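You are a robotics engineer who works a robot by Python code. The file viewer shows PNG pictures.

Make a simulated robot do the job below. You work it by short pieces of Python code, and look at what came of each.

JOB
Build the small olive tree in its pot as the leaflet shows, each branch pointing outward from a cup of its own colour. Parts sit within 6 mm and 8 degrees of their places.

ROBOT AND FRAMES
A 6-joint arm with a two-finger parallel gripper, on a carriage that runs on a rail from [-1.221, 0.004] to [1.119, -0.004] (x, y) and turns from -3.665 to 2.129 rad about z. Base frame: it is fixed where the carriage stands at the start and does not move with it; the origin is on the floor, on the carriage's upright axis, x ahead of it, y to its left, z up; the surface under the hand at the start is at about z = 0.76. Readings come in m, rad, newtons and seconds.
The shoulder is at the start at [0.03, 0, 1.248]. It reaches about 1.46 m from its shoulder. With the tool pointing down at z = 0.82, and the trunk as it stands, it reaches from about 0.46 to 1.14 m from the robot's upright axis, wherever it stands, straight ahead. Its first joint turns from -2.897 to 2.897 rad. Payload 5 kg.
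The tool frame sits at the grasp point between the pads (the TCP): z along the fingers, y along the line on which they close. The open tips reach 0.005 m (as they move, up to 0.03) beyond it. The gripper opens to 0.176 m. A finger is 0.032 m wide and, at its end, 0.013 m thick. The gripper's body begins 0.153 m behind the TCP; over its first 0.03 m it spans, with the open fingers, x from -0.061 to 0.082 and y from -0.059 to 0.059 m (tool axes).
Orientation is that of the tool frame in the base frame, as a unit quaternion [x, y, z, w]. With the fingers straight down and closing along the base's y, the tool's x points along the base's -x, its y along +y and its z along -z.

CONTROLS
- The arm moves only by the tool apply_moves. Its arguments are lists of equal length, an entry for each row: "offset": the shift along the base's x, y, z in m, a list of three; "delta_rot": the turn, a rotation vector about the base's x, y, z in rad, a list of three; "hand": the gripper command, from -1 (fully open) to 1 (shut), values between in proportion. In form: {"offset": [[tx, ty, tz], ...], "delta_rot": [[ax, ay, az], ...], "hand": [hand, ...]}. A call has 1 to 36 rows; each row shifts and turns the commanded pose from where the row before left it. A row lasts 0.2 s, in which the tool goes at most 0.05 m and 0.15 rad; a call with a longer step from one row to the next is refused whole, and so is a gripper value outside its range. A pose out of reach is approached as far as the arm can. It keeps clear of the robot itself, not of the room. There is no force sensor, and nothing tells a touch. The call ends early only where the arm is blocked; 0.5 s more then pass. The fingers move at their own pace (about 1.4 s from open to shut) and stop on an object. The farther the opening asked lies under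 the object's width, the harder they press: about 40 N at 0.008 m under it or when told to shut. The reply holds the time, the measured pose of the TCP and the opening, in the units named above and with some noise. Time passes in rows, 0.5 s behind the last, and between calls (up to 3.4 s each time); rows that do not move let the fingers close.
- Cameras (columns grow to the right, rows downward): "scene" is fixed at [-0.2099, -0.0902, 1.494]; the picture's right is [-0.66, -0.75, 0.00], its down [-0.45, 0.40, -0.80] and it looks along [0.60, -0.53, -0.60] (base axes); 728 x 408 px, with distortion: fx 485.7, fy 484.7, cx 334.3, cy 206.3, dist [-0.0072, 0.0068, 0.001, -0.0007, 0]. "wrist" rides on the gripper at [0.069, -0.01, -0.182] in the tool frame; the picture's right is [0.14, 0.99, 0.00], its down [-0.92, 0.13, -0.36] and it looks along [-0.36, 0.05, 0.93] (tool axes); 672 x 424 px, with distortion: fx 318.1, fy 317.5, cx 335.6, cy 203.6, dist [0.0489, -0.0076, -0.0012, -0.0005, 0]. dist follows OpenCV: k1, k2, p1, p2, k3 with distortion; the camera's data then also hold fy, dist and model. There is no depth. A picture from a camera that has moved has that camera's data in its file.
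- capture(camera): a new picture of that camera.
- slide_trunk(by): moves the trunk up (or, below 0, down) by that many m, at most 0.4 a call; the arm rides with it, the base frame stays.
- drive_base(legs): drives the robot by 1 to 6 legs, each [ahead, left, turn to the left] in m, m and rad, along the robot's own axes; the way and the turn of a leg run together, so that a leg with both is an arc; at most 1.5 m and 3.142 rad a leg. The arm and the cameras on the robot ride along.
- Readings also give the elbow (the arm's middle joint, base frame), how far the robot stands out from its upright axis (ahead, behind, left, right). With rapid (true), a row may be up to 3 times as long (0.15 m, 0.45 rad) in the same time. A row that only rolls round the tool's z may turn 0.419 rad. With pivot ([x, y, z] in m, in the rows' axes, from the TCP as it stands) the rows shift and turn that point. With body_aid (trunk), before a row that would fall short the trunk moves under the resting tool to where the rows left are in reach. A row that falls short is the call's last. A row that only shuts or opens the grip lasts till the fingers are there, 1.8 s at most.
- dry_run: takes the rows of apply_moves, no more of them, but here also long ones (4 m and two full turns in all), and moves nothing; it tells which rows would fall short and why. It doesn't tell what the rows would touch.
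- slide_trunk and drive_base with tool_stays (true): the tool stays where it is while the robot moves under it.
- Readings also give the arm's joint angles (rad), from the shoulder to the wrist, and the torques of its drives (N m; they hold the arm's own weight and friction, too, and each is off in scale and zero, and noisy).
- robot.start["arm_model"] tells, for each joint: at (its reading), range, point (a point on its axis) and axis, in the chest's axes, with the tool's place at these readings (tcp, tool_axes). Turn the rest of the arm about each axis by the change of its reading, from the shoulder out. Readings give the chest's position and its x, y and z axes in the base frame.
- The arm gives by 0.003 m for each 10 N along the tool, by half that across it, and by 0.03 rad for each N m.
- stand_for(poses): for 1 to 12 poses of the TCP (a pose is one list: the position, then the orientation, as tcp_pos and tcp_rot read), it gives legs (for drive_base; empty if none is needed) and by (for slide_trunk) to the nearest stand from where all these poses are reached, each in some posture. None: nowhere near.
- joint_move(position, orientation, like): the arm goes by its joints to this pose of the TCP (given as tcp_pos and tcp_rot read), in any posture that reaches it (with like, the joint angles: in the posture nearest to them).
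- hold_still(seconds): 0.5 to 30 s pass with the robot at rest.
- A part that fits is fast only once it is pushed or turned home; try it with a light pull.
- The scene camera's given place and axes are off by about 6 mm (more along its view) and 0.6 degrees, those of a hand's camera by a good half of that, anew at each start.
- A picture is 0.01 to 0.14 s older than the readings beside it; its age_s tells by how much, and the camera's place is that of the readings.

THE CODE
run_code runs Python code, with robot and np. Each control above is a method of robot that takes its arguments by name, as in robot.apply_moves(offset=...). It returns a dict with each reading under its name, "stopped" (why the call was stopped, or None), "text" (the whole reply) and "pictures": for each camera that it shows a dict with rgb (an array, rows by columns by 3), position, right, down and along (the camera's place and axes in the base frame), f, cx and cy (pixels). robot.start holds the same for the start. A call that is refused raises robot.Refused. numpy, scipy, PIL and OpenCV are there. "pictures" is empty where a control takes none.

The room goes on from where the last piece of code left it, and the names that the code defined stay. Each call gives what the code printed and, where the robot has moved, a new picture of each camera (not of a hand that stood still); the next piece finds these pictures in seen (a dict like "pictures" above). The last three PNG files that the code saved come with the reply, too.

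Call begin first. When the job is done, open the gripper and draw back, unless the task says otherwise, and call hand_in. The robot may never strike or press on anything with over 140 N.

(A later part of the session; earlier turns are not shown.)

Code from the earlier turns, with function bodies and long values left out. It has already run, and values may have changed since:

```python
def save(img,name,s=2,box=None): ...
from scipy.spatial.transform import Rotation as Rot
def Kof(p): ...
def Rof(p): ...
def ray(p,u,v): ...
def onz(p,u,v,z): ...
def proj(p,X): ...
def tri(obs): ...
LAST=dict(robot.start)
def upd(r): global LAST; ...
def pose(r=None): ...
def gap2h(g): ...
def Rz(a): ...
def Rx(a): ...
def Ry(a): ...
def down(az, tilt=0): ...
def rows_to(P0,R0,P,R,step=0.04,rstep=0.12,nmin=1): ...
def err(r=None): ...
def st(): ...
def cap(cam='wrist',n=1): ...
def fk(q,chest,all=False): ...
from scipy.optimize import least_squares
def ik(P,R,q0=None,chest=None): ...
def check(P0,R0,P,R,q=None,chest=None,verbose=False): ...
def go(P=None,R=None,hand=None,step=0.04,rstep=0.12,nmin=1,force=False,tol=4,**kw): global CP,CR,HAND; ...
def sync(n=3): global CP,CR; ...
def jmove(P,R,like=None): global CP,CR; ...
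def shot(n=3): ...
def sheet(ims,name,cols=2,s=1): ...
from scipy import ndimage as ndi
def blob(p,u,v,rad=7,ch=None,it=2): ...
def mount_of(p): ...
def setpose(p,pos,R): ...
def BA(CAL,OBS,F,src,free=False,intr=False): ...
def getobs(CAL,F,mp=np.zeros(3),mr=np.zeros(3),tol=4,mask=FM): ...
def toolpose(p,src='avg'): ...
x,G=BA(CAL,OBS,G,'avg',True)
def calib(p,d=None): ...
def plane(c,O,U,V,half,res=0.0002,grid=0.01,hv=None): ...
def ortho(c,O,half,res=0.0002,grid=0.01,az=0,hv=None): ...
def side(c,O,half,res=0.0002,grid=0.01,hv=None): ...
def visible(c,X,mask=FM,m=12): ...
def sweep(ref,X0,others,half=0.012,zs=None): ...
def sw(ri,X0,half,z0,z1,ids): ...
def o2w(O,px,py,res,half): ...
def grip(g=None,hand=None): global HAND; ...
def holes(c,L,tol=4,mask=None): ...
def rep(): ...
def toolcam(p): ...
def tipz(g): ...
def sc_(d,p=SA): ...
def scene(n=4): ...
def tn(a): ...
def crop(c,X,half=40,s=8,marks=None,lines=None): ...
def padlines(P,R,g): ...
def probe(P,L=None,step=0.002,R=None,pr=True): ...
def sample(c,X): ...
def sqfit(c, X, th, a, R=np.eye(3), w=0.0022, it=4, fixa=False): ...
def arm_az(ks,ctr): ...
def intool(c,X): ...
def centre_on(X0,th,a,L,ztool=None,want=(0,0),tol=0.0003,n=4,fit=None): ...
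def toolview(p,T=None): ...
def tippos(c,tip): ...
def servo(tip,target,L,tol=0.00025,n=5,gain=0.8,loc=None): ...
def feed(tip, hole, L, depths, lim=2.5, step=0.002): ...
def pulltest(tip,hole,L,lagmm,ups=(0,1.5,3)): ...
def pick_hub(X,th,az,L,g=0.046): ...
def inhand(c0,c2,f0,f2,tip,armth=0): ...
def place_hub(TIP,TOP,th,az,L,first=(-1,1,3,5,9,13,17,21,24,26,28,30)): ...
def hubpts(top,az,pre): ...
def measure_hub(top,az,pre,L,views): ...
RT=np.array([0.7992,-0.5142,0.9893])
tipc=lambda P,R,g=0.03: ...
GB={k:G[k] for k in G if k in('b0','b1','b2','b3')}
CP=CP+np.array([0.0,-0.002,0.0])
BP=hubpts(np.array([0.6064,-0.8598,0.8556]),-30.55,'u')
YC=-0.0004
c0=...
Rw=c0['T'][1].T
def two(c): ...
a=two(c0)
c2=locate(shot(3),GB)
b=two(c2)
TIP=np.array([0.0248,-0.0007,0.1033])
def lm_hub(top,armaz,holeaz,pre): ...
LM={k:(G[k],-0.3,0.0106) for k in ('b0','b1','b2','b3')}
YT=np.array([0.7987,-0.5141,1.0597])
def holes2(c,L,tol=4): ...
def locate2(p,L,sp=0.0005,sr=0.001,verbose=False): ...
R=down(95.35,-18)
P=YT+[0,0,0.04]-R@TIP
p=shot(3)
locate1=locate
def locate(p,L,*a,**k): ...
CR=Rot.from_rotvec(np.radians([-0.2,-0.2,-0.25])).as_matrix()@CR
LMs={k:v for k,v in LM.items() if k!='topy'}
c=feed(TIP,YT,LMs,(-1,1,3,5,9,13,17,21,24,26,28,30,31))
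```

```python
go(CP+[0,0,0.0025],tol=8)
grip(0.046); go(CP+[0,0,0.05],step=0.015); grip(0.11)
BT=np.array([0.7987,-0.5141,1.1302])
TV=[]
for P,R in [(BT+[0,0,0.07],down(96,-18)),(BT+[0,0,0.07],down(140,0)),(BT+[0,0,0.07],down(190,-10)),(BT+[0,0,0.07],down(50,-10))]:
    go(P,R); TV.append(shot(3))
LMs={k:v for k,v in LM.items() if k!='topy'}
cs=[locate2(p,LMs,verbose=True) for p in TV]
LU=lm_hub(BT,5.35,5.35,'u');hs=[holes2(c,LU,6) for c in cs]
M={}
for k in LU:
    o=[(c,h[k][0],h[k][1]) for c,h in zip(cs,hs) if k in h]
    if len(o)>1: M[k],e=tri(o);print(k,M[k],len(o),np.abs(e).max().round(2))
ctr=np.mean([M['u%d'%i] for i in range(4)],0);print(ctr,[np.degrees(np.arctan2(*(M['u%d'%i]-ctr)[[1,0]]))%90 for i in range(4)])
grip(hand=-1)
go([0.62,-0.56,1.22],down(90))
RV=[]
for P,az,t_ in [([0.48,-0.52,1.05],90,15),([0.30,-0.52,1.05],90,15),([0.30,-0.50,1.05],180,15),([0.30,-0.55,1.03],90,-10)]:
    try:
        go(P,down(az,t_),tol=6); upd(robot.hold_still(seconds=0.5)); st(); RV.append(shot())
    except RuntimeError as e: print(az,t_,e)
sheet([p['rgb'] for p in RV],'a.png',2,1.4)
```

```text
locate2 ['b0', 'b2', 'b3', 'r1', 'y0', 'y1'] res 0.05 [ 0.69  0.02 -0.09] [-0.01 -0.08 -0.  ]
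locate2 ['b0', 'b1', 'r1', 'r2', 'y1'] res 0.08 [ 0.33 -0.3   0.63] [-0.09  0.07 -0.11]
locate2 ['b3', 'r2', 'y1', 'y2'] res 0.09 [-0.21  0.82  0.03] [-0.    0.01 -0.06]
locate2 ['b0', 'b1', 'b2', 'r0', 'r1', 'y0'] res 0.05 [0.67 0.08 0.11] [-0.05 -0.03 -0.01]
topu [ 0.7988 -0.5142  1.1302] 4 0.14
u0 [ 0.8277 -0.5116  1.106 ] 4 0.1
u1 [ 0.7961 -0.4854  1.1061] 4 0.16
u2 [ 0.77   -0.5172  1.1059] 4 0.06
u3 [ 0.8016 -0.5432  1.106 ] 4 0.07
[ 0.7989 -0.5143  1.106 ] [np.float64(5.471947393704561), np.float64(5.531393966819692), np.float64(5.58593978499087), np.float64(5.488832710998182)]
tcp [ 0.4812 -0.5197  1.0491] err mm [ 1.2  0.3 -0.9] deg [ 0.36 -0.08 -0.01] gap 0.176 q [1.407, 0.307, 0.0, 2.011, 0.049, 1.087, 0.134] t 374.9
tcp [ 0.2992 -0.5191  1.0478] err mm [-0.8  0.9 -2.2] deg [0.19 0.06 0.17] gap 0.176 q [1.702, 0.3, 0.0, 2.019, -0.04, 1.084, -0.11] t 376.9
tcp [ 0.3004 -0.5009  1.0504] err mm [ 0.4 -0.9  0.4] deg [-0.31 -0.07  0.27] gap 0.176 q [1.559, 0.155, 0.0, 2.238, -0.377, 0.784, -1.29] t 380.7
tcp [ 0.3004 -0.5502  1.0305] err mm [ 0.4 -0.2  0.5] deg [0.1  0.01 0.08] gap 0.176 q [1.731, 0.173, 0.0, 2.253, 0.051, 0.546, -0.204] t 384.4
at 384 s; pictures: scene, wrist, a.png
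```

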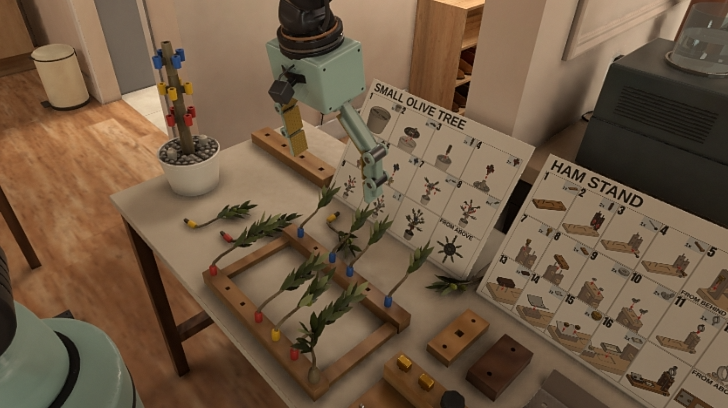

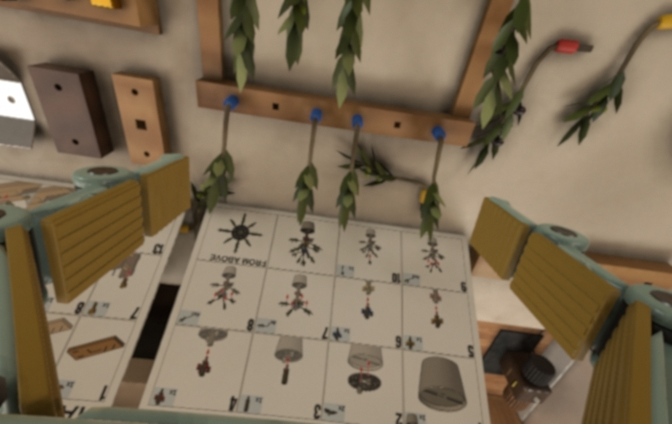

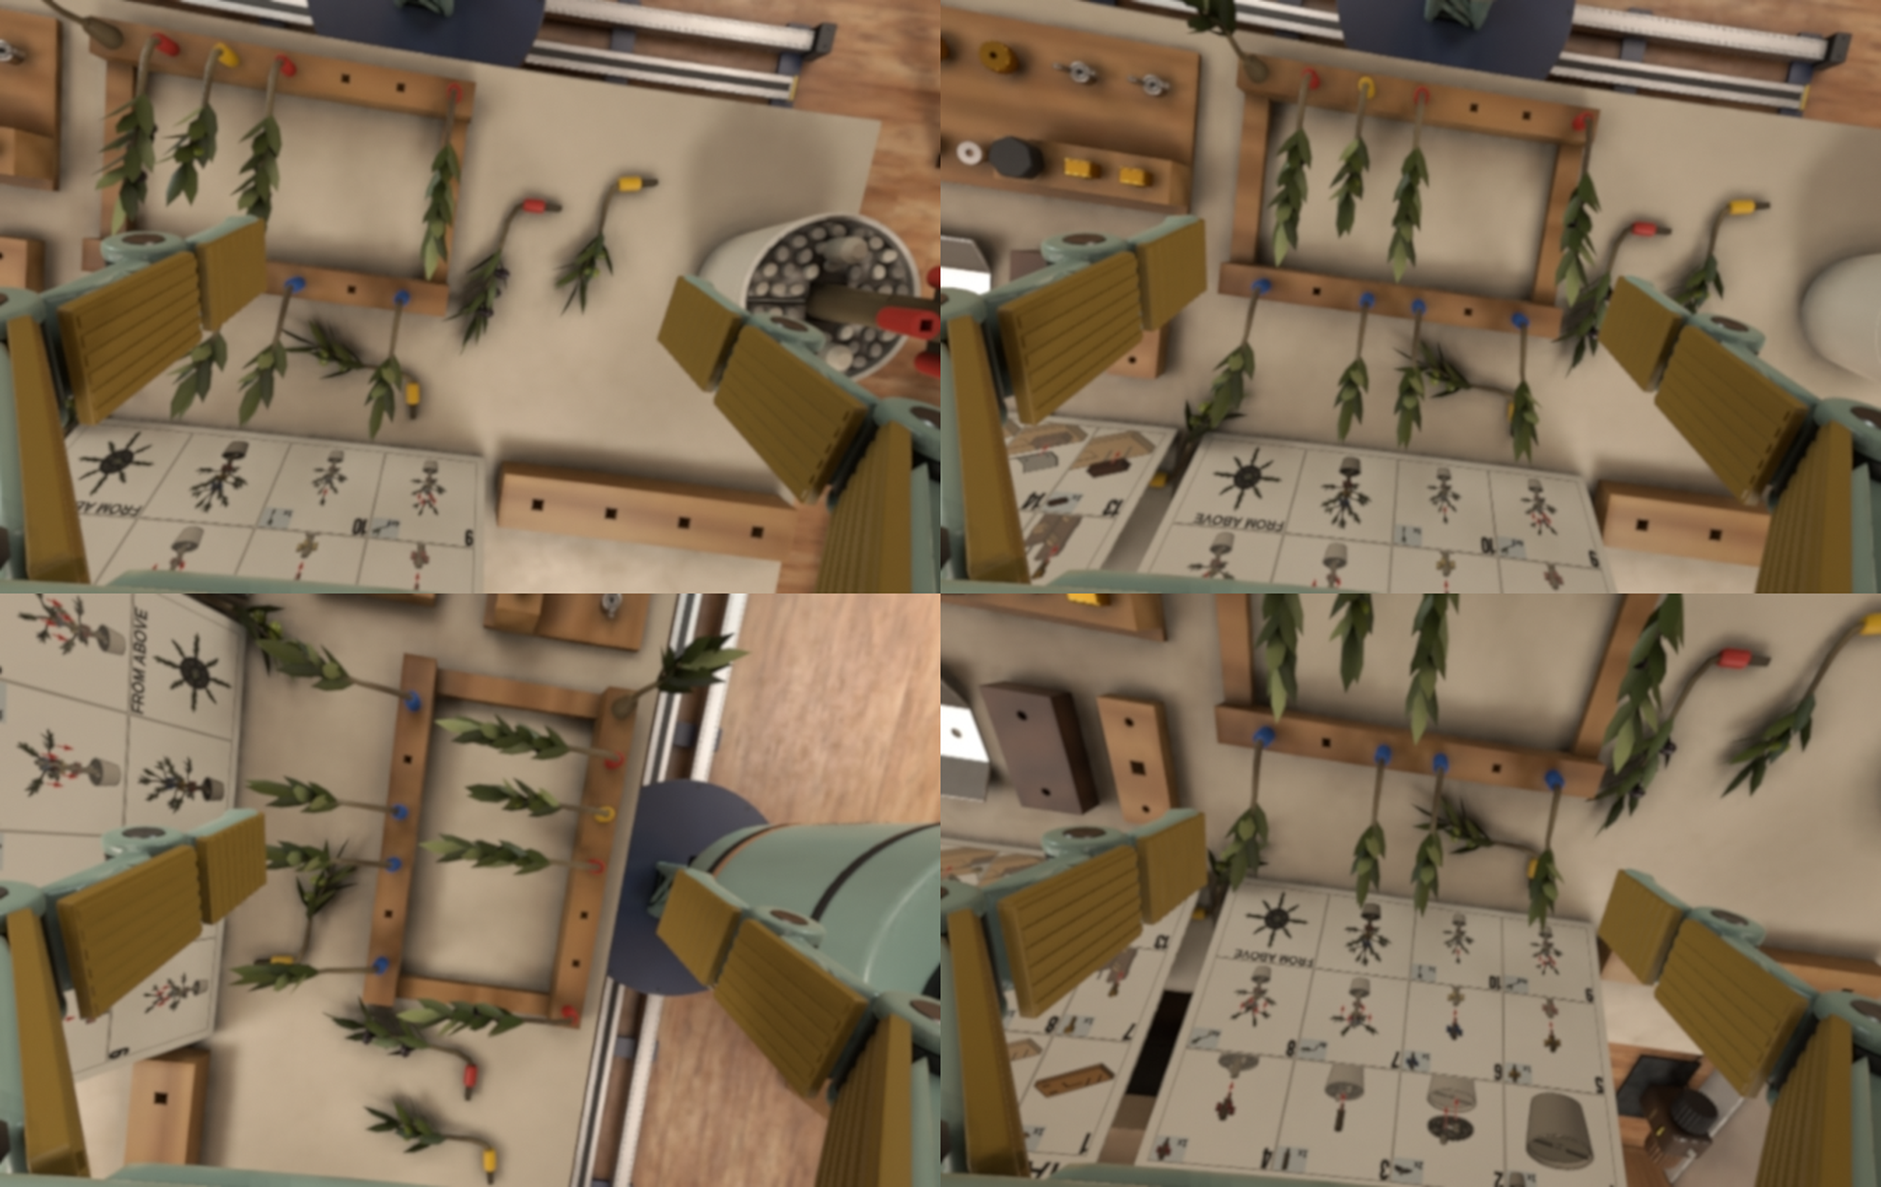

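```python
BT=np.array([0.7988,-0.5142,1.1302]); LM.update(lm_hub(BT,5.5,5.5,'u')); LM.pop('topy')
RC=[locate2(p,{k:LM[k] for k in ('b0','b1','b2','b3')},verbose=True) for p in RV]
def px(i,x,y): return ((x-(941 if i%2 else 0)+.5)/1.4-.5,(y-(594 if i>1 else 0)+.5)/1.4-.5)
raw={'k0':{0:(345,78),1:(1474,107),2:(584,915)},'k1':{0:(400,87),1:(1526,116),2:(576,963)},'k2':{1:(1316,291),2:(407,759),3:(1326,742)},'k3':{0:(351,289),1:(1468,312),2:(388,914),3:(1496,768)}}
K={}
for k,d in raw.items():
    o=[]
    for i,xy in d.items():
        b=blob(RC[i],*px(i,*xy),6); o.append((RC[i],b[0],b[1]))
    K[k],e=tri(o);print(k,K[k],np.abs(e).max().round(2))
RV2=[]
for P,az,t_ in [([0.11,-0.66,1.05],90,0),([0.11,-0.70,1.0],90,-12),([0.11,-0.74,1.10],90,20),([0.14,-0.52,1.02],180,-25),([0.40,-0.50,1.02],10,-30)]:
    try:
        if az==10: go([0.3,-0.52,1.08],down(90),tol=6)
        go(P,down(az,t_),tol=6); upd(robot.hold_still(seconds=0.5)); st(); RV2.append(shot())
    except RuntimeError as e: print(az,t_,e)
sheet([p['rgb'] for p in RV2[:4]],'a.png',2,1.4)
```

```text
locate2 ['b0', 'b1', 'b2', 'b3'] res 0.06 [-0.66  0.25 -0.24] [ 0.03  0.01 -0.07]
locate2 ['b0', 'b1'] res 0.06 [ 0.03  0.22 -0.12] [0.02 0.   0.01]
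locate2 ['b0'] res 0.05 [-0.64  0.22 -0.58] [ 0.05  0.08 -0.02]
locate2: none
k0 [ 0.3492 -0.3658  0.7885] 0.08
k1 [ 0.4014 -0.3659  0.7885] 0.12
k2 [ 0.2191 -0.5653  0.7933] 0.36
k3 [ 0.3746 -0.5664  0.7897] 0.43
tcp [ 0.1102 -0.6616  1.0489] err mm [ 0.2 -1.6 -1.1] deg [ 0.08 -0.24  0.16] gap 0.176 q [1.96, 0.424, 0.0, 1.782, 0.002, 0.939, -0.396] t 386.6
tcp [ 0.1093 -0.7005  1.    ] err mm [-0.7 -0.5  0. ] deg [0.23 0.11 0.23] gap 0.176 q [1.974, 0.44, 0.0, 1.899, 0.138, 0.618, -0.515] t 387.9
tcp [ 0.11   -0.7408  1.1001] err mm [ 0.  -0.8  0.1] deg [0.36 0.13 0.19] gap 0.176 q [1.874, 0.67, 0.0, 1.253, -0.108, 1.555, -0.288] t 389.8
tcp [ 0.1402 -0.5191  1.019 ] err mm [ 0.2  0.9 -1. ] deg [-0.14  0.04  0.09] gap 0.176 q [2.204, 0.391, 0.0, 2.0, 0.405, 1.054, -2.461] t 393.6
tcp [ 0.3983 -0.5013  1.0203] err mm [-1.7 -1.3  0.3] deg [-0.1  -0.09  0.25] gap 0.176 q [1.201, 0.244, 0.0, 2.293, -0.712, 0.852, 2.307] t 400.4
at 400 s; pictures: scene, wrist, a.png
```

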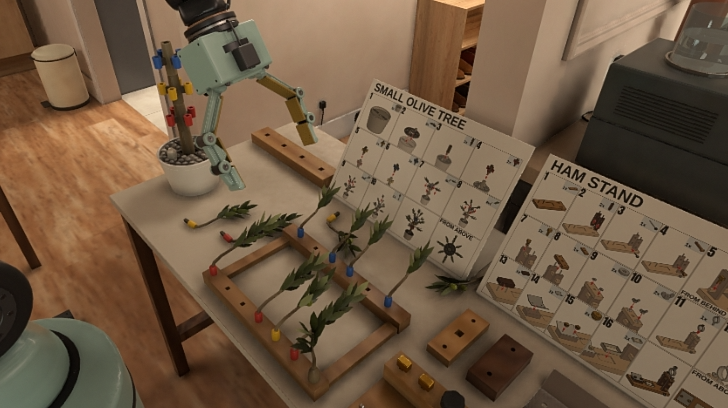

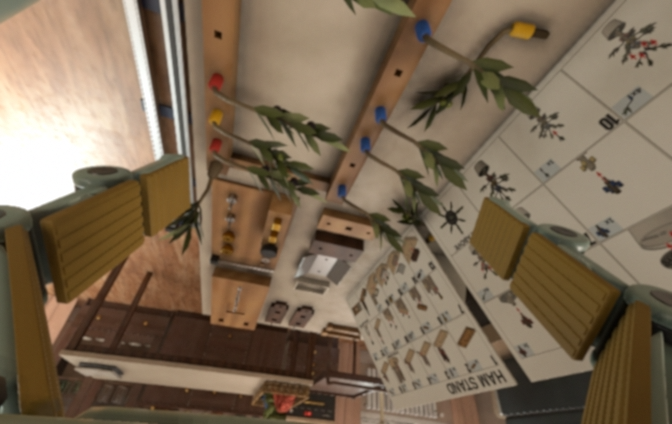

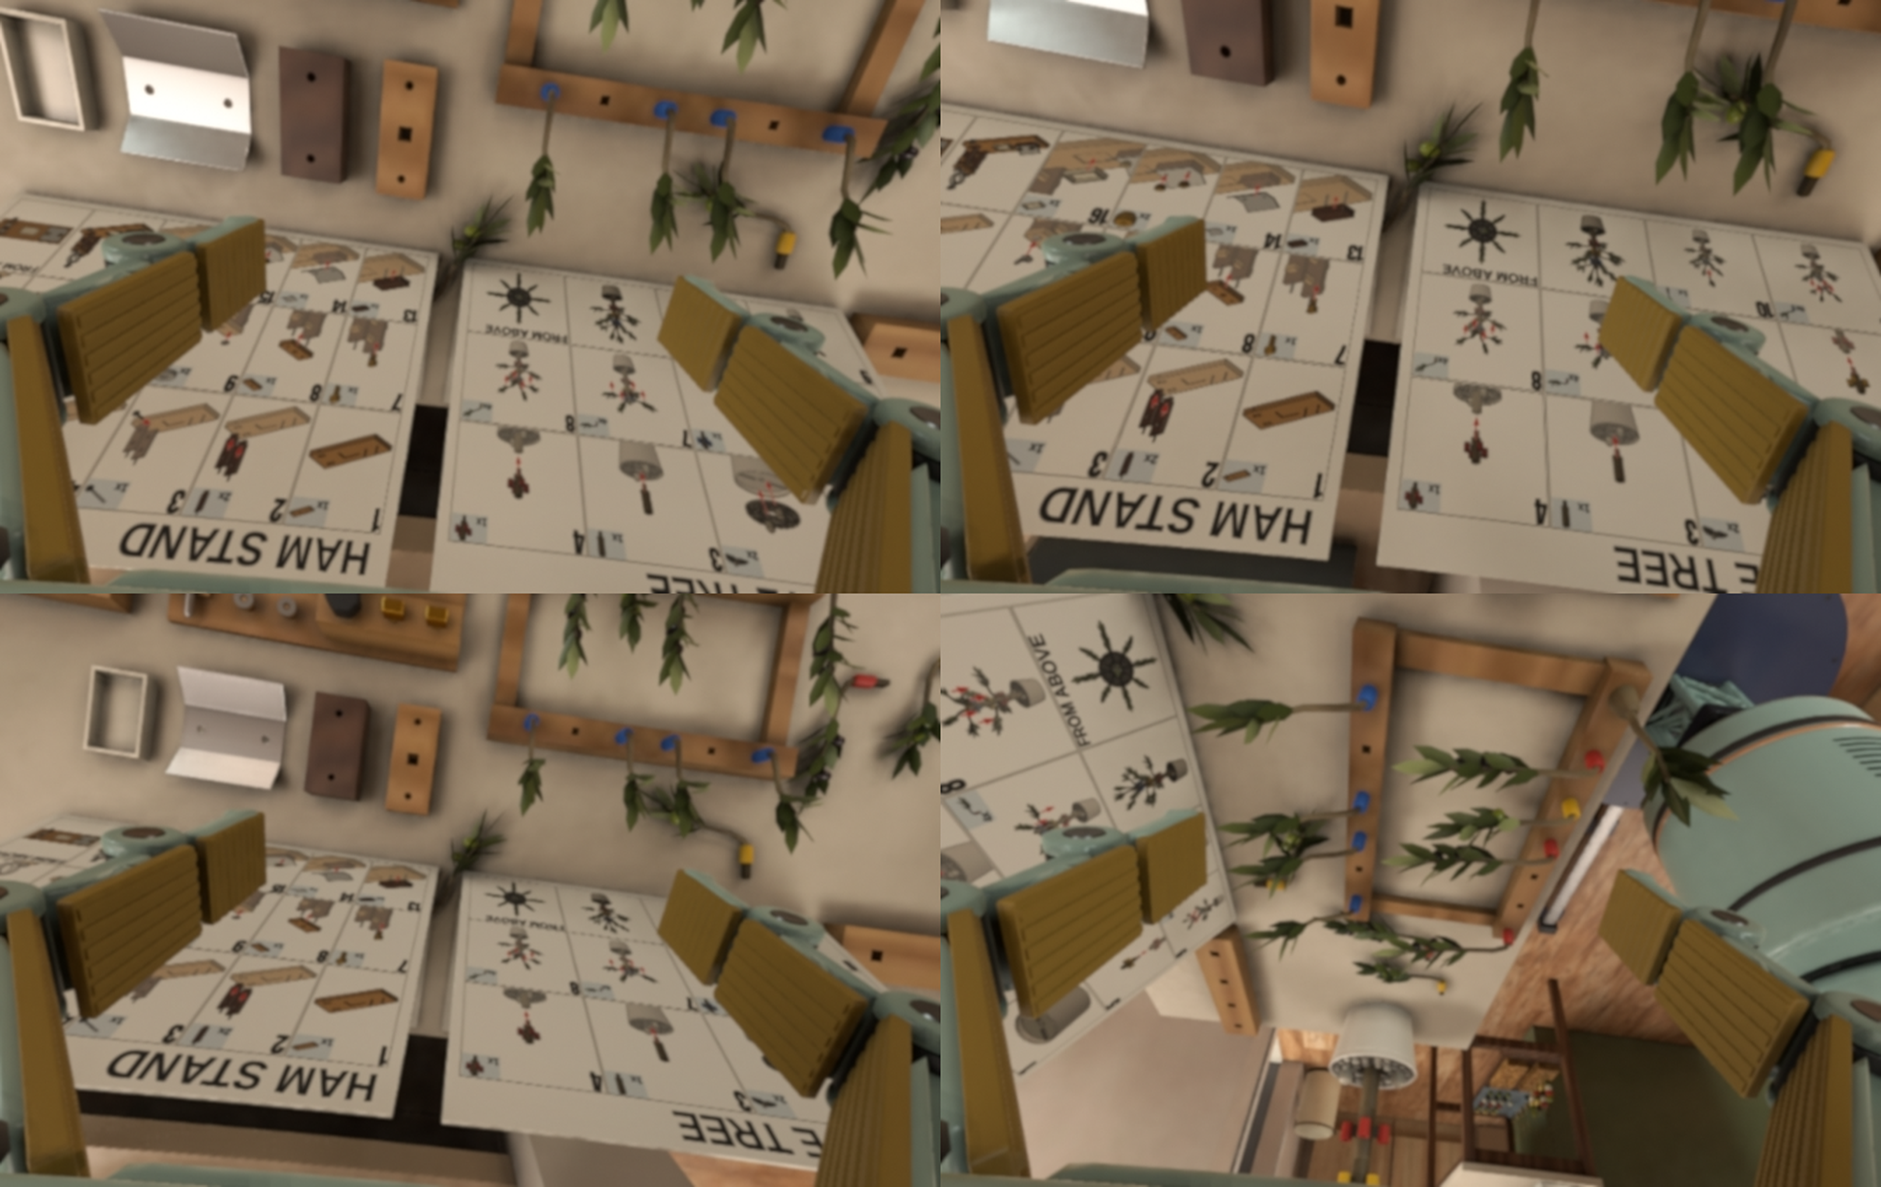

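```python
for k in K: K[k][2]=0.7888
K['k2']=np.array([0.2193,-0.5657,0.7888]);K['k3']=np.array([0.3753,-0.5661,0.7888])
LM.update({k:(K[k],0,0.0073) for k in K})
RC2=[locate2(p,LM,verbose=True) for p in RV2]
def prof(c,x,y): return plane(c,[x,y-0.07,0.7888+0.07],[0,-1,0],[0,0,1],0.12,0.0003,0.01,0.09)
s_=scene(6)
sheet([prof(RC2[4],0.2974,-0.366),prof(RC2[4],0.2454,-0.366),prof(RC2[4],0.3234,-0.566),prof(RC2[4],0.1414,-0.366+0.1)],'a.png',2,1)
sheet([prof(s_,0.2974,-0.366),prof(s_,0.2454,-0.366),prof(s_,0.1674,-0.566),prof(s_,0.4534,-0.366)],'b.png',2,1)
```

```text
locate2 ['b0', 'k2', 'k3'] res 0.13 [ 0.77  0.85 -0.32] [ 0.09  0.04 -0.02]
locate2: none
locate2 ['b0', 'k3'] res 0.11 [-0.12  0.04 -0.28] [ 0.04  0.09 -0.08]
locate2 ['b0', 'b1', 'k0', 'k1', 'k2', 'k3'] res 0.13 [0.29 0.54 0.68] [-0.06 -0.03 -0.01]
locate2 ['k0', 'k2', 'k3'] res 0.09 [ 0.3   0.62 -0.55] [ 0.1  -0.03  0.09]
at 400 s; pictures: a.png, b.png
```

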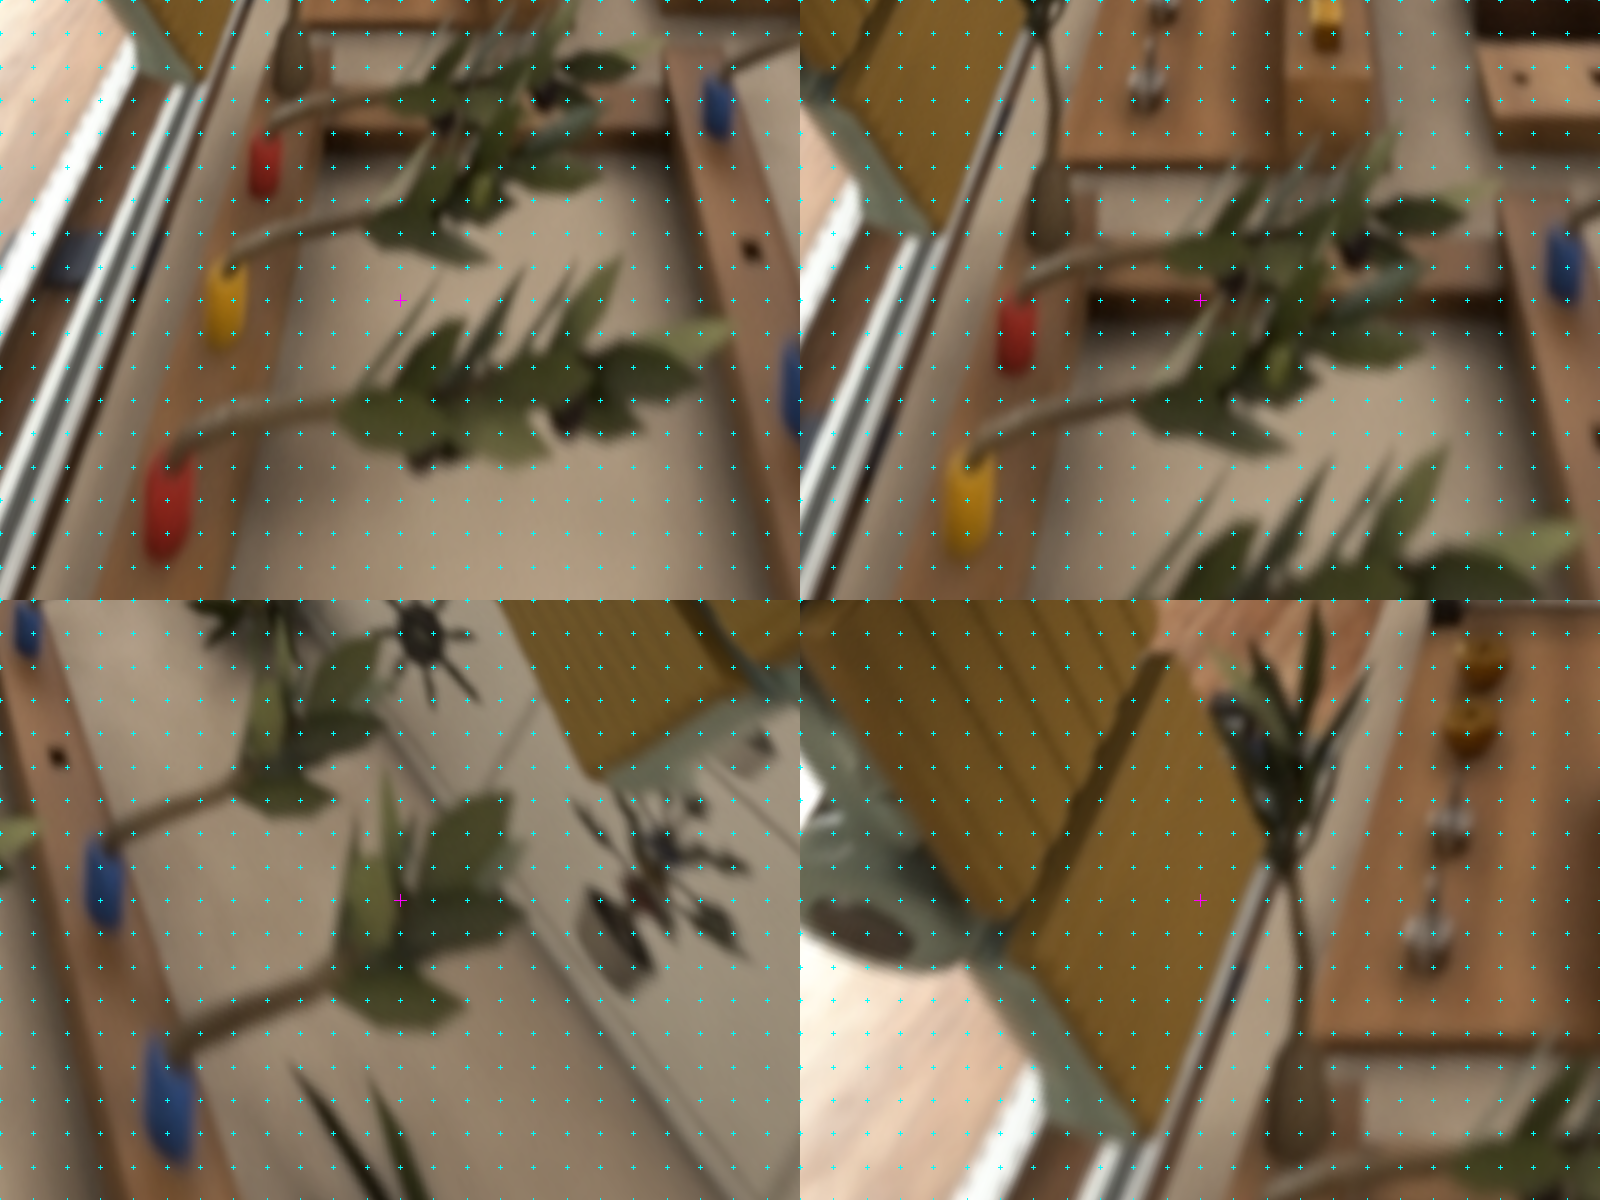

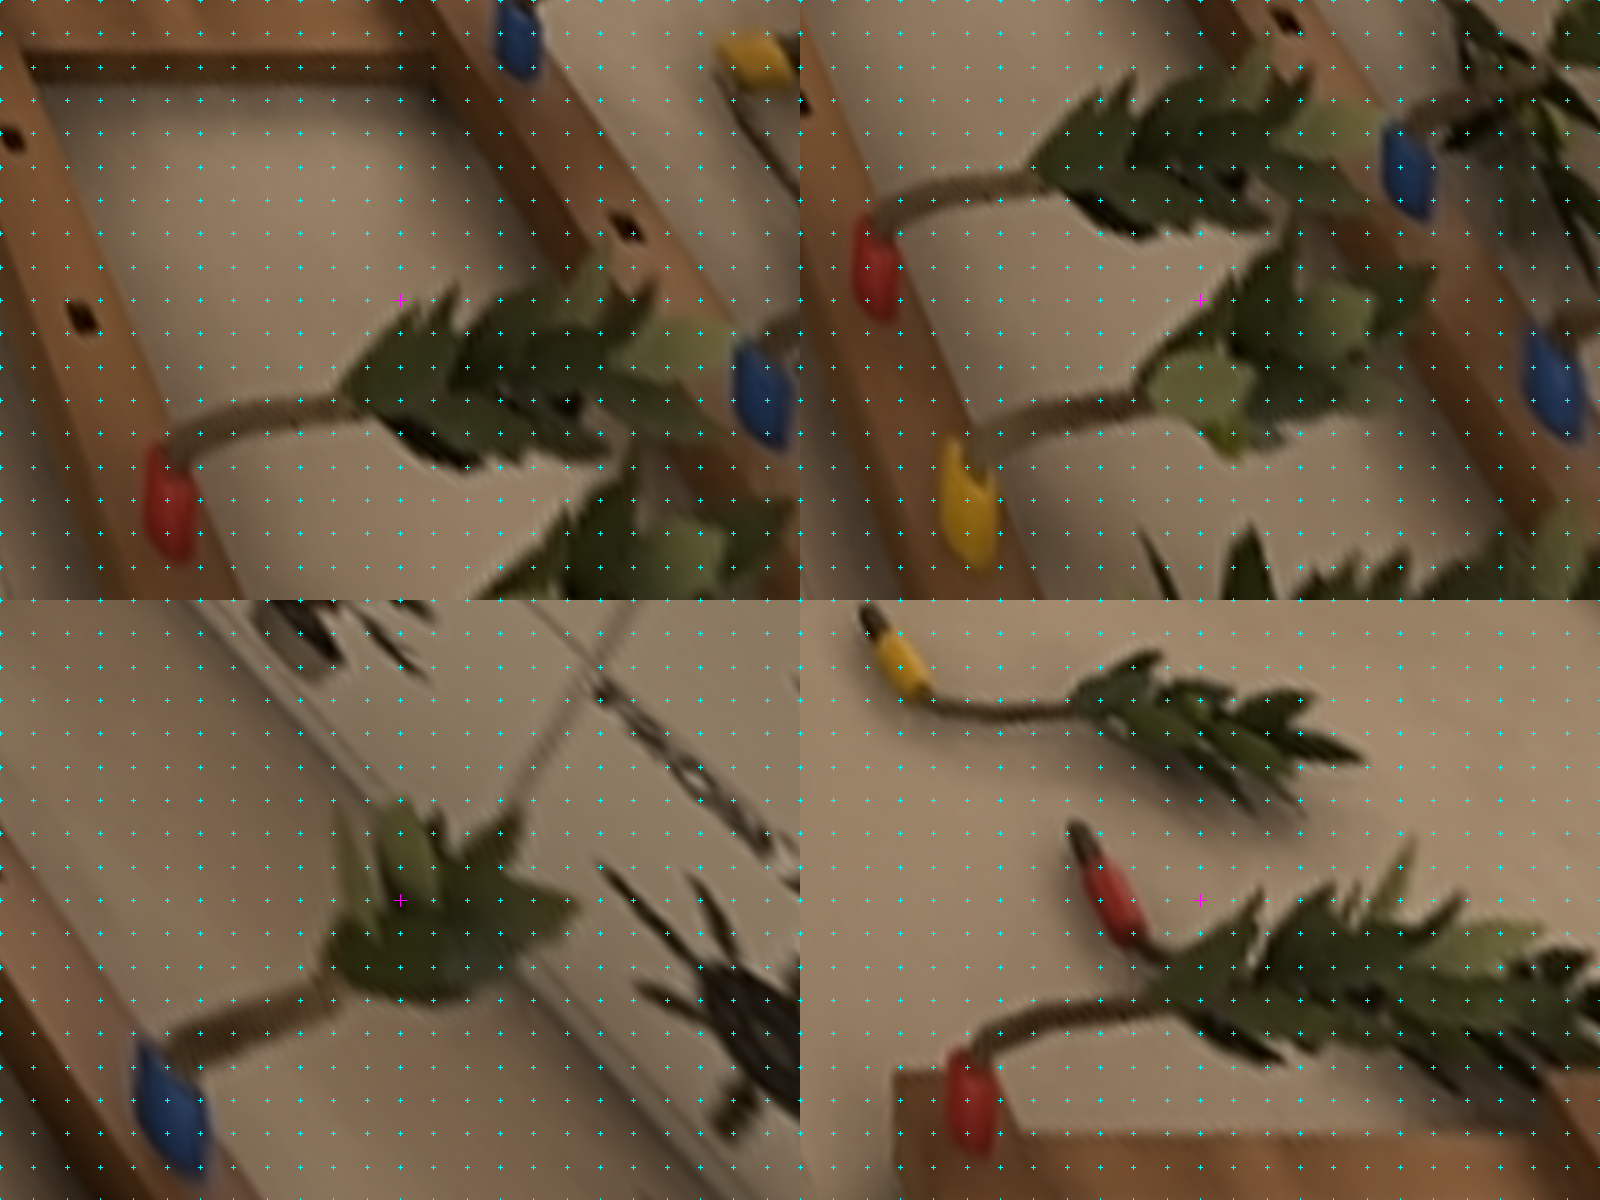

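```python
AX=np.array([0.7989,-0.5142])
def bframe(beta): return Rz(beta)
def grasp_pose(O,beta,tilt=25,r=0.023,h=0.024):
    R=down(beta+180,tilt); tip=np.array(O)+Rz(beta)@[r,0,h]
    return tip-R[:,2]*0.028,R
for bx in (0.35,0.5,0.6,0.7):
    print(bx)
    for x in (0.4534,0.2974,0.2454,0.1934):
        P,R=grasp_pose([x,-0.366,0.7888],-90); print('  ',x,ik(P,R,[1.5,.5,0,2.2,0,.7,0],[bx,0,1.0506])[0])
for be in (275.5-360,5.5,95.5,-174.5,50.35,140.35-360,-129.65,-39.65):
    z=0.9653 if abs(be%90-5.5)<1 else 1.0358
    P,R=grasp_pose(np.r_[AX,z]+Rz(be)@[0.029,0,0],be); print(be,ik(P,R,[.9,.5,0,2,0,.7,np.radians(129-(be+180+43)%360+43)],[0.3508,0,1.0506])[0])
grip(0.024)
go([0.42,-0.48,1.05],down(90,0),tol=6)
O=np.array([0.4534,-0.366,0.7888]);P,R=grasp_pose(O,-90)
go(P-R[:,2]*0.13,R,tol=6); go(P-R[:,2]*0.05,R,step=0.02); st()
c=locate2(shot(3),LM,verbose=True);print(c['T'][0]-CP)
sheet([ortho(c,O+[0,-0.02,0.021],0.05,0.000125),ortho(c,O+[0,-0.02,0.037],0.05,0.000125)],'a.png',2,1)
```

```text
0.35
   0.4534 [1.4361 0.549  0.     2.3219 0.0877 0.7054 0.0555]
   0.2974 [ 1.7222  0.5499  0.      2.3191 -0.0982  0.707  -0.0625]
   0.2454 [ 1.8144  0.5567  0.      2.2972 -0.1554  0.7186 -0.1041]
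   0.1934 [ 1.9027  0.5669  0.      2.2655 -0.2067  0.7351 -0.1483]
0.5
   0.4534 [ 1.7114  0.5493  0.      2.321  -0.0913  0.706  -0.0579]
   0.2974 [ 1.9765  0.5787  0.      2.2295 -0.2462  0.7534 -0.1899]
   0.2454 [ 2.0547  0.5953  0.      2.1805 -0.284   0.7777 -0.2394]
   0.1934 [ 2.1269  0.6154  0.      2.1231 -0.3145  0.8054 -0.2913]
0.6
   0.4534 [ 1.8861  0.5647  0.      2.2723 -0.1974  0.7316 -0.1396]
   0.2974 [ 2.1216  0.6137  0.      2.1278 -0.3124  0.8031 -0.2872]
   0.2454 [ 2.1884  0.6369  0.      2.0631 -0.3368  0.8338 -0.3407]
   0.1934 [ 2.2493  0.6637  0.      1.9906 -0.3552  0.8675 -0.3955]
0.7
   0.4534 [ 2.0431  0.5925  0.      2.1886 -0.2787  0.7737 -0.2316]
   0.2974 [ 2.2449  0.6615  0.      1.9965 -0.3539  0.8648 -0.3913]
   0.2454 [ 2.3008  0.6915  0.      1.917  -0.3676  0.9014 -0.4468]
   0.1934 [ 2.3516  0.7252  0.      1.8299 -0.3768  0.9414 -0.5028]
-84.5 [1.0233 0.644  0.     1.5222 0.1891 1.3761 0.3772]
5.5 [ 0.672   0.582   0.      1.6466 -0.3143  1.2519 -0.6174]
95.5 [ 0.6621  0.2335  0.      2.2847 -0.8082  0.4383 -1.6195]
-174.5 [1.1888 0.3159 0.     2.146  0.7046 0.6763 1.2992]
50.35 [ 0.5765  0.3418  0.      1.9083 -0.5185  1.0105 -1.149 ]
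-219.65 [0.9742 0.0913 0.     2.2804 0.3336 0.3674 2.572 ]
-129.65 [1.1664 0.4422 0.     1.7359 0.4145 1.204  0.899 ]
-39.65 [ 0.842   0.6319  0.      1.3823 -0.0632  1.5595 -0.1353]
tcp [ 0.4522 -0.4229  0.8844] err mm [-1.2 -0.9  0.9] deg [-0.01 -0.21  0.2 ] gap 0.0236 q [1.442, 0.489, 0.0, 2.258, 0.072, 0.829, 0.063] t 407.7
locate2 ['k0', 'k1', 'k2'] res 0.09 [-0.11  1.69 -0.87] [ 0.12 -0.07  0.13]
[-0.0007  0.0003  0.0001]
at 408 s; pictures: scene, wrist, a.png
```

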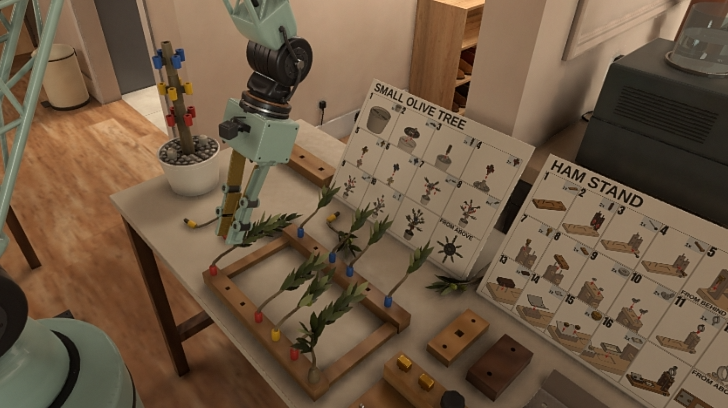

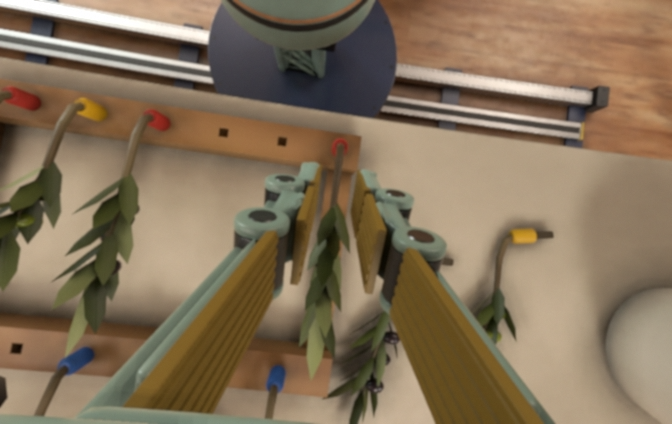

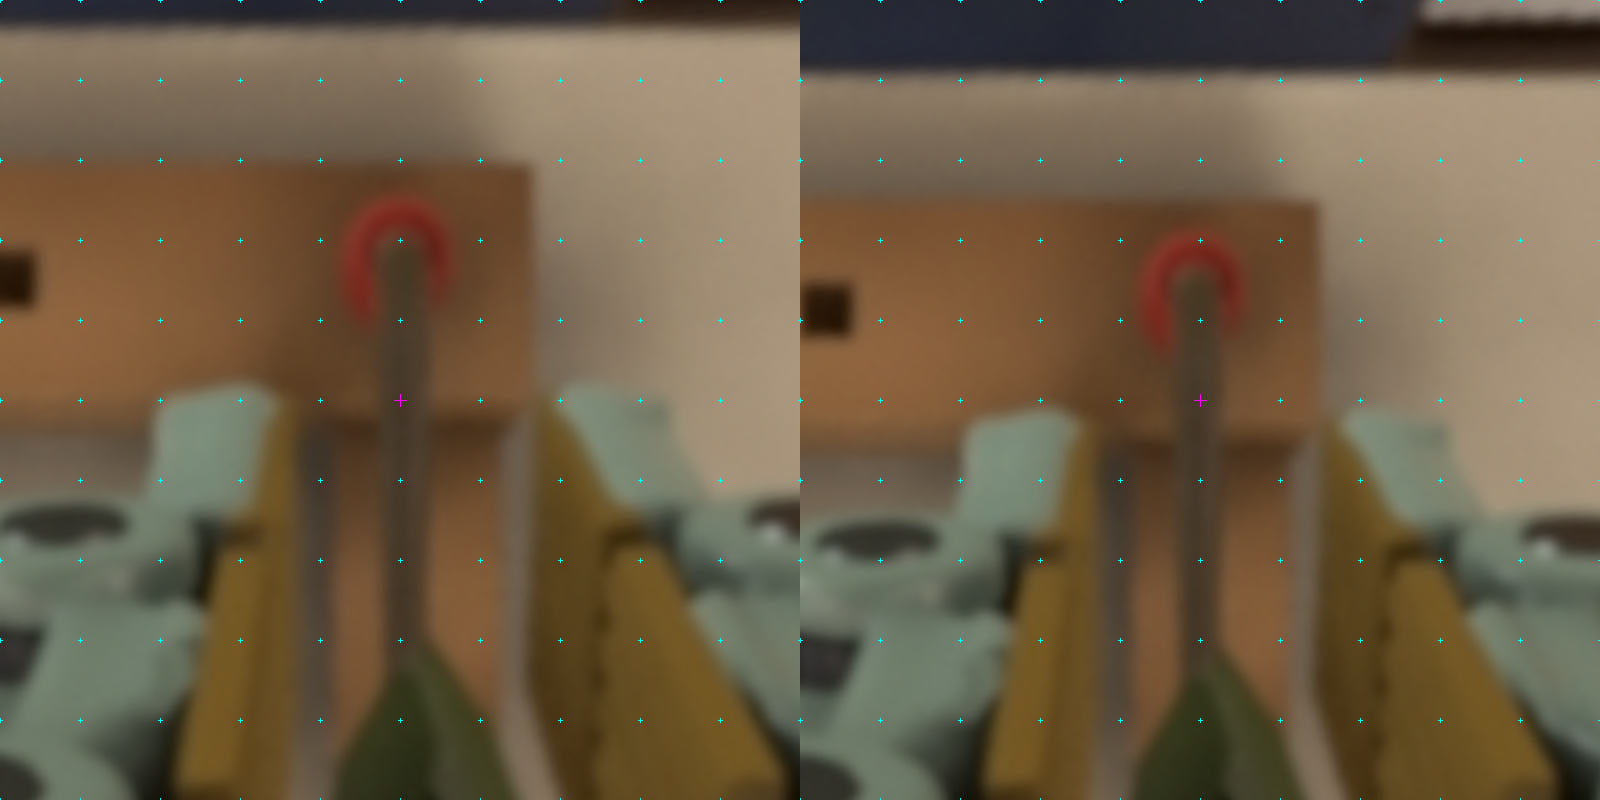

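```python
def stemfit(c,O,B,rs,hs,w=0.007):
    # lateral offsets of the stem (branch frame B at O) at radii rs, heights hs
    out=[];s=np.linspace(-w,w,71)
    for r,h in zip(rs,hs):
        X=O+(np.stack(np.broadcast_arrays(r+np.array([-.001,0,.001])[:,None],s[None,:],h),-1))@B.T
        I=sample(c,X)[...,0].mean(0);g=np.gradient(I)
        best=None
        for i in range(3,50):
            for j in range(i+18,min(i+36,68)):
                v=-g[i]+g[j]
                if best is None or v>best[0]: best=(v,i,j)
        _,i,j=best
        def sub(k,sg):
            k0=max(k-3,0);m=np.clip(sg*g[k0:k+4]-0.5*sg*g[k],0,None);return (m*s[k0:k+4]).sum()/max(m.sum(),1e-9)
        a,b=sub(i,-1),sub(j,1);out.append(((a+b)/2,b-a))
    return np.array(out)
def chroma(I,col):
    R_,G_,B_=I[...,0],I[...,1],I[...,2];t=R_+G_+B_+1
    return {'r':(R_-G_*1.0)/t,'y':(R_+G_-2*B_)/t,'u':(B_-R_)/t}[col]
def collarfit(c,X,B,col,rad=0.0068,angs=np.arange(85,276,10)):
    X=np.array(X,float);s=np.linspace(-0.003,0.003,41)
    for k in range(3):
        A=[];d=[]
        for a in angs:
            n_=B@Rz(a)[:,0];I=chroma(sample(c,X+n_*(rad+s[:,None])),col);g=-np.gradient(I);i=g.argmax()
            m=np.clip(g-0.5*g[i],0,None);lab,_=ndi.label(m>0);m=m*(lab==lab[i])
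            A.append([np.cos(np.radians(a)),np.sin(np.radians(a)),1]);d.append((m*s).sum()/m.sum())
        A=np.array(A);d=np.array(d);sol=np.linalg.lstsq(A,d,rcond=None)[0]
        X=X+B@[sol[0],sol[1],0];rad+=sol[2]
    return X,rad,np.std(A@sol-d)
RS=np.array([0.022,0.028,0.034,0.040,0.045]);HS={'r':np.array([.0355,.037,.038,.0385,.039]),'y':np.array([.035,.037,.039,.040,.041]),'u':np.array([.035,.038,.041,.044,.046])}
def look_branch(c,O,beta,col,pr=True):
    B=Rz(beta);sf=stemfit(c,O,B,RS,HS[col]);k=np.polyfit(RS,sf[:,0],1)
    X,rad,e=collarfit(c,O+[0,0,0.021],B,col);q=B.T@(X-O)
    mid=O+B@[0.03,np.polyval(k,0.03),HS[col][1]]
    if pr: print('stem',(sf[:,0]*1000).round(2),'w',(sf[:,1]*1000).round(1),'yaw %.1f'%np.degrees(k[0]),'collar',(q*1000).round(2),'rad %.2f e %.2f'%(rad*1000,e*1000),'stem y in tool %.2f'%(intool(c,mid)[1]*1000))
    return mid,np.degrees(k[0]),X
look_branch(c,O,-90,'r')
P,R=grasp_pose(O,-89.6)
go(P-R[:,2]*0.02,R,step=0.01);go(P,R,step=0.007)
for i in range(3):
    c0=locate2(shot(3),LM,verbose=True);mid,yaw,X=look_branch(c0,O,-90,'r');dy=intool(c0,mid)[1]-YC
    if abs(dy)<0.0004: break
    go(CP+CR[:,1]*dy*0.7)
print(c0['T'][0]-CP,LAST['joint torques'])
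s0=scene(6)
sheet([ortho(c0,O+[0,-0.02,0.021],0.05,0.000125),prof(s0,O[0],O[1])],'a.png',2,1)
```

```text
stem [-0.13 -2.61 -0.1  -0.2  -0.12] w [6.2 6.5 5.9 5.6 5. ] yaw 2.4 collar [ 1.97 -0.41 21.  ] rad 6.66 e 0.12 stem y in tool -0.11
locate2 ['k0', 'k1'] res 0.05 [-0.21  0.34  0.15] [0.   0.   0.01]
stem [0.29 0.2  0.07 0.05 0.1 ] w [6.6 6.1 5.5 5.2 5. ] yaw -0.5 collar [ 2.11 -0.06 21.  ] rad 6.77 e 0.10 stem y in tool 0.88
locate2 ['k0', 'k1'] res 0.03 [0.21 0.69 0.01] [ 0.01 -0.   -0.  ]
stem [-1.08  0.2   0.2   0.16  0.09] w [4.  6.  5.6 5.2 5. ] yaw 2.3 collar [ 2.24  0.08 21.  ] rad 6.75 e 0.12 stem y in tool -0.30
[-0.0011 -0.0003  0.0008] [-0.21, -45.12, 0.03, -11.16, 0.1, 1.09, -0.18]
at 410 s; pictures: scene, wrist, a.png
```

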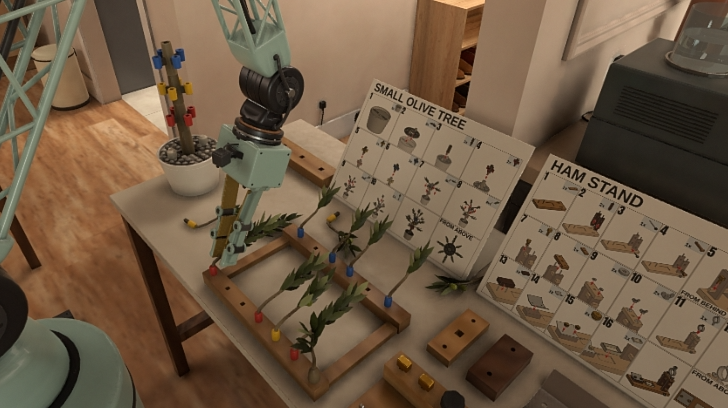

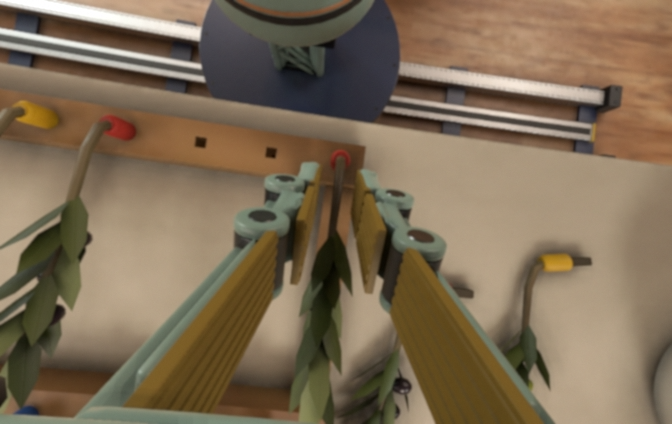

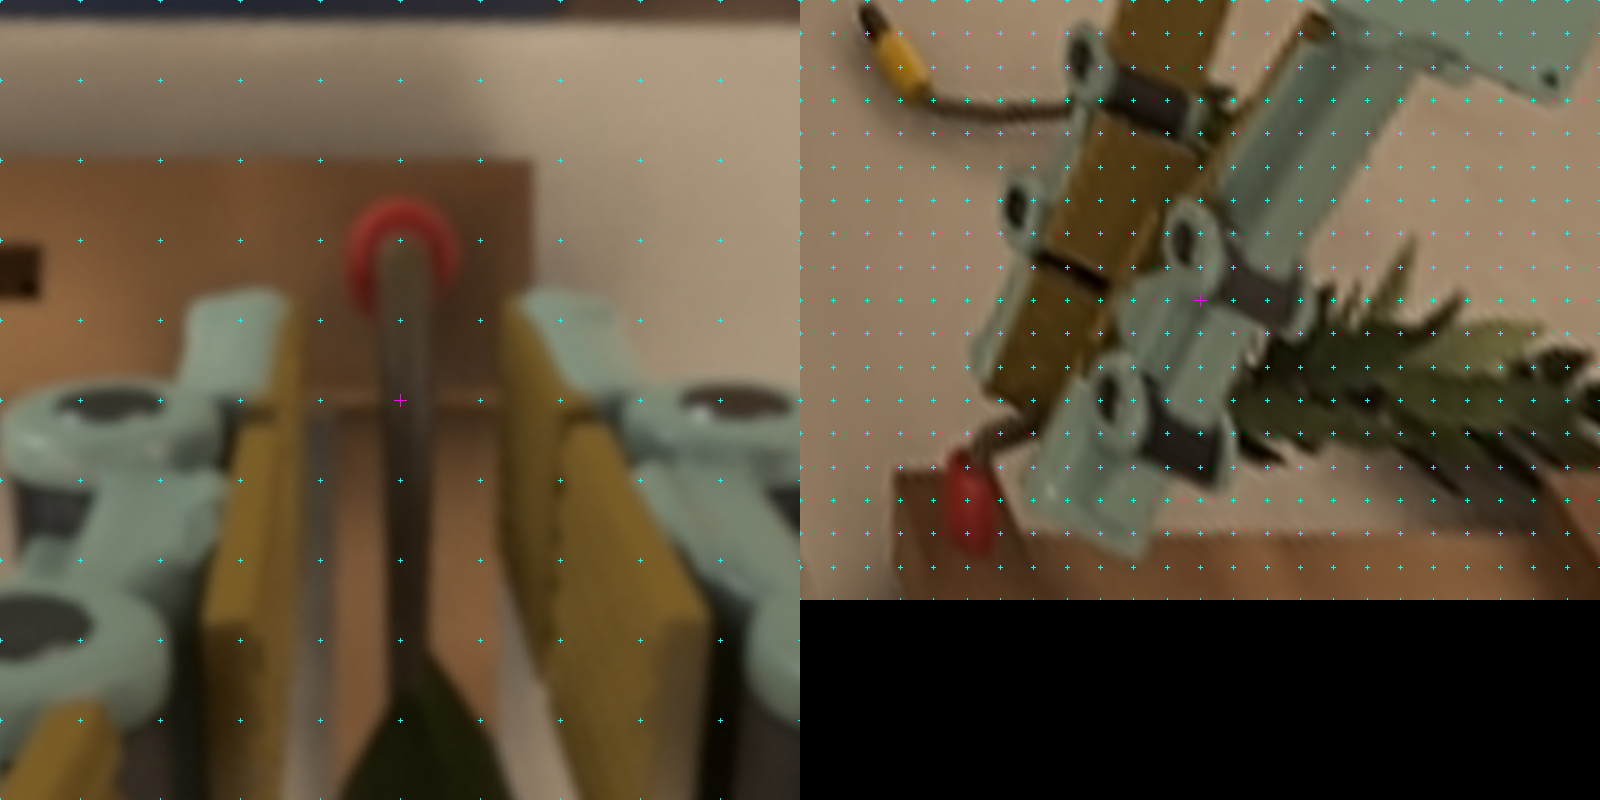

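```python
def look_branch(c,O,beta,col,pr=True,B=None):
    B=Rz(beta) if B is None else B
    sf=stemfit(c,O,B,RS,HS[col]);m=np.median(sf[:,0]);ok=np.abs(sf[:,0]-m)<0.0006
    k=np.polyfit(RS[ok],sf[ok,0],1) if ok.sum()>2 else [0,m]
    X,rad,e=collarfit(c,O+B@[0.0015,0,0.021],B,col);q=B.T@(X-O)
    mid=O+B@[0.03,np.polyval(k,0.03),HS[col][1]]
    if pr: print('stem',(sf[:,0]*1000).round(2),'yaw %.1f'%np.degrees(k[0]),'collar',(q*1000).round(2),'rad %.2f e %.2f'%(rad*1000,e*1000),'in tool: stem y %.2f'%(intool(c,mid)[1]*1000),'collar',(intool(c,X)*1000).round(2))
    return mid,np.degrees(k[0]),X
look_branch(c0,O,-90,'r')
grip(0.012);print(grip(hand=1.0)); upd(robot.hold_still(seconds=0.5)); print(LAST['joint torques'],LAST['finger_gap'])
c1=locate2(shot(3),LM,verbose=True);s1=scene(6);print(c1['T'][0]-CP)
sheet([ortho(c1,O+[0,-0.02,0.021],0.05,0.000125),prof(s1,O[0],O[1])],'a.png',2,1)
```

```text
stem [-1.08  0.2   0.2   0.16  0.09] yaw -0.4 collar [ 2.24  0.08 21.  ] rad 6.75 e 0.12 in tool: stem y 0.14 collar [17.55  0.11 40.29]
0.0064
[-0.19, -43.98, 0.02, -10.43, 0.51, 1.36, -0.34] 0.0064
locate2 ['k0', 'k1'] res 0.09 [0.16 0.71 0.1 ] [ 0.01 -0.    0.01]
[-0.0009 -0.0007  0.0009]
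at 413 s; pictures: scene, wrist, a.png
```

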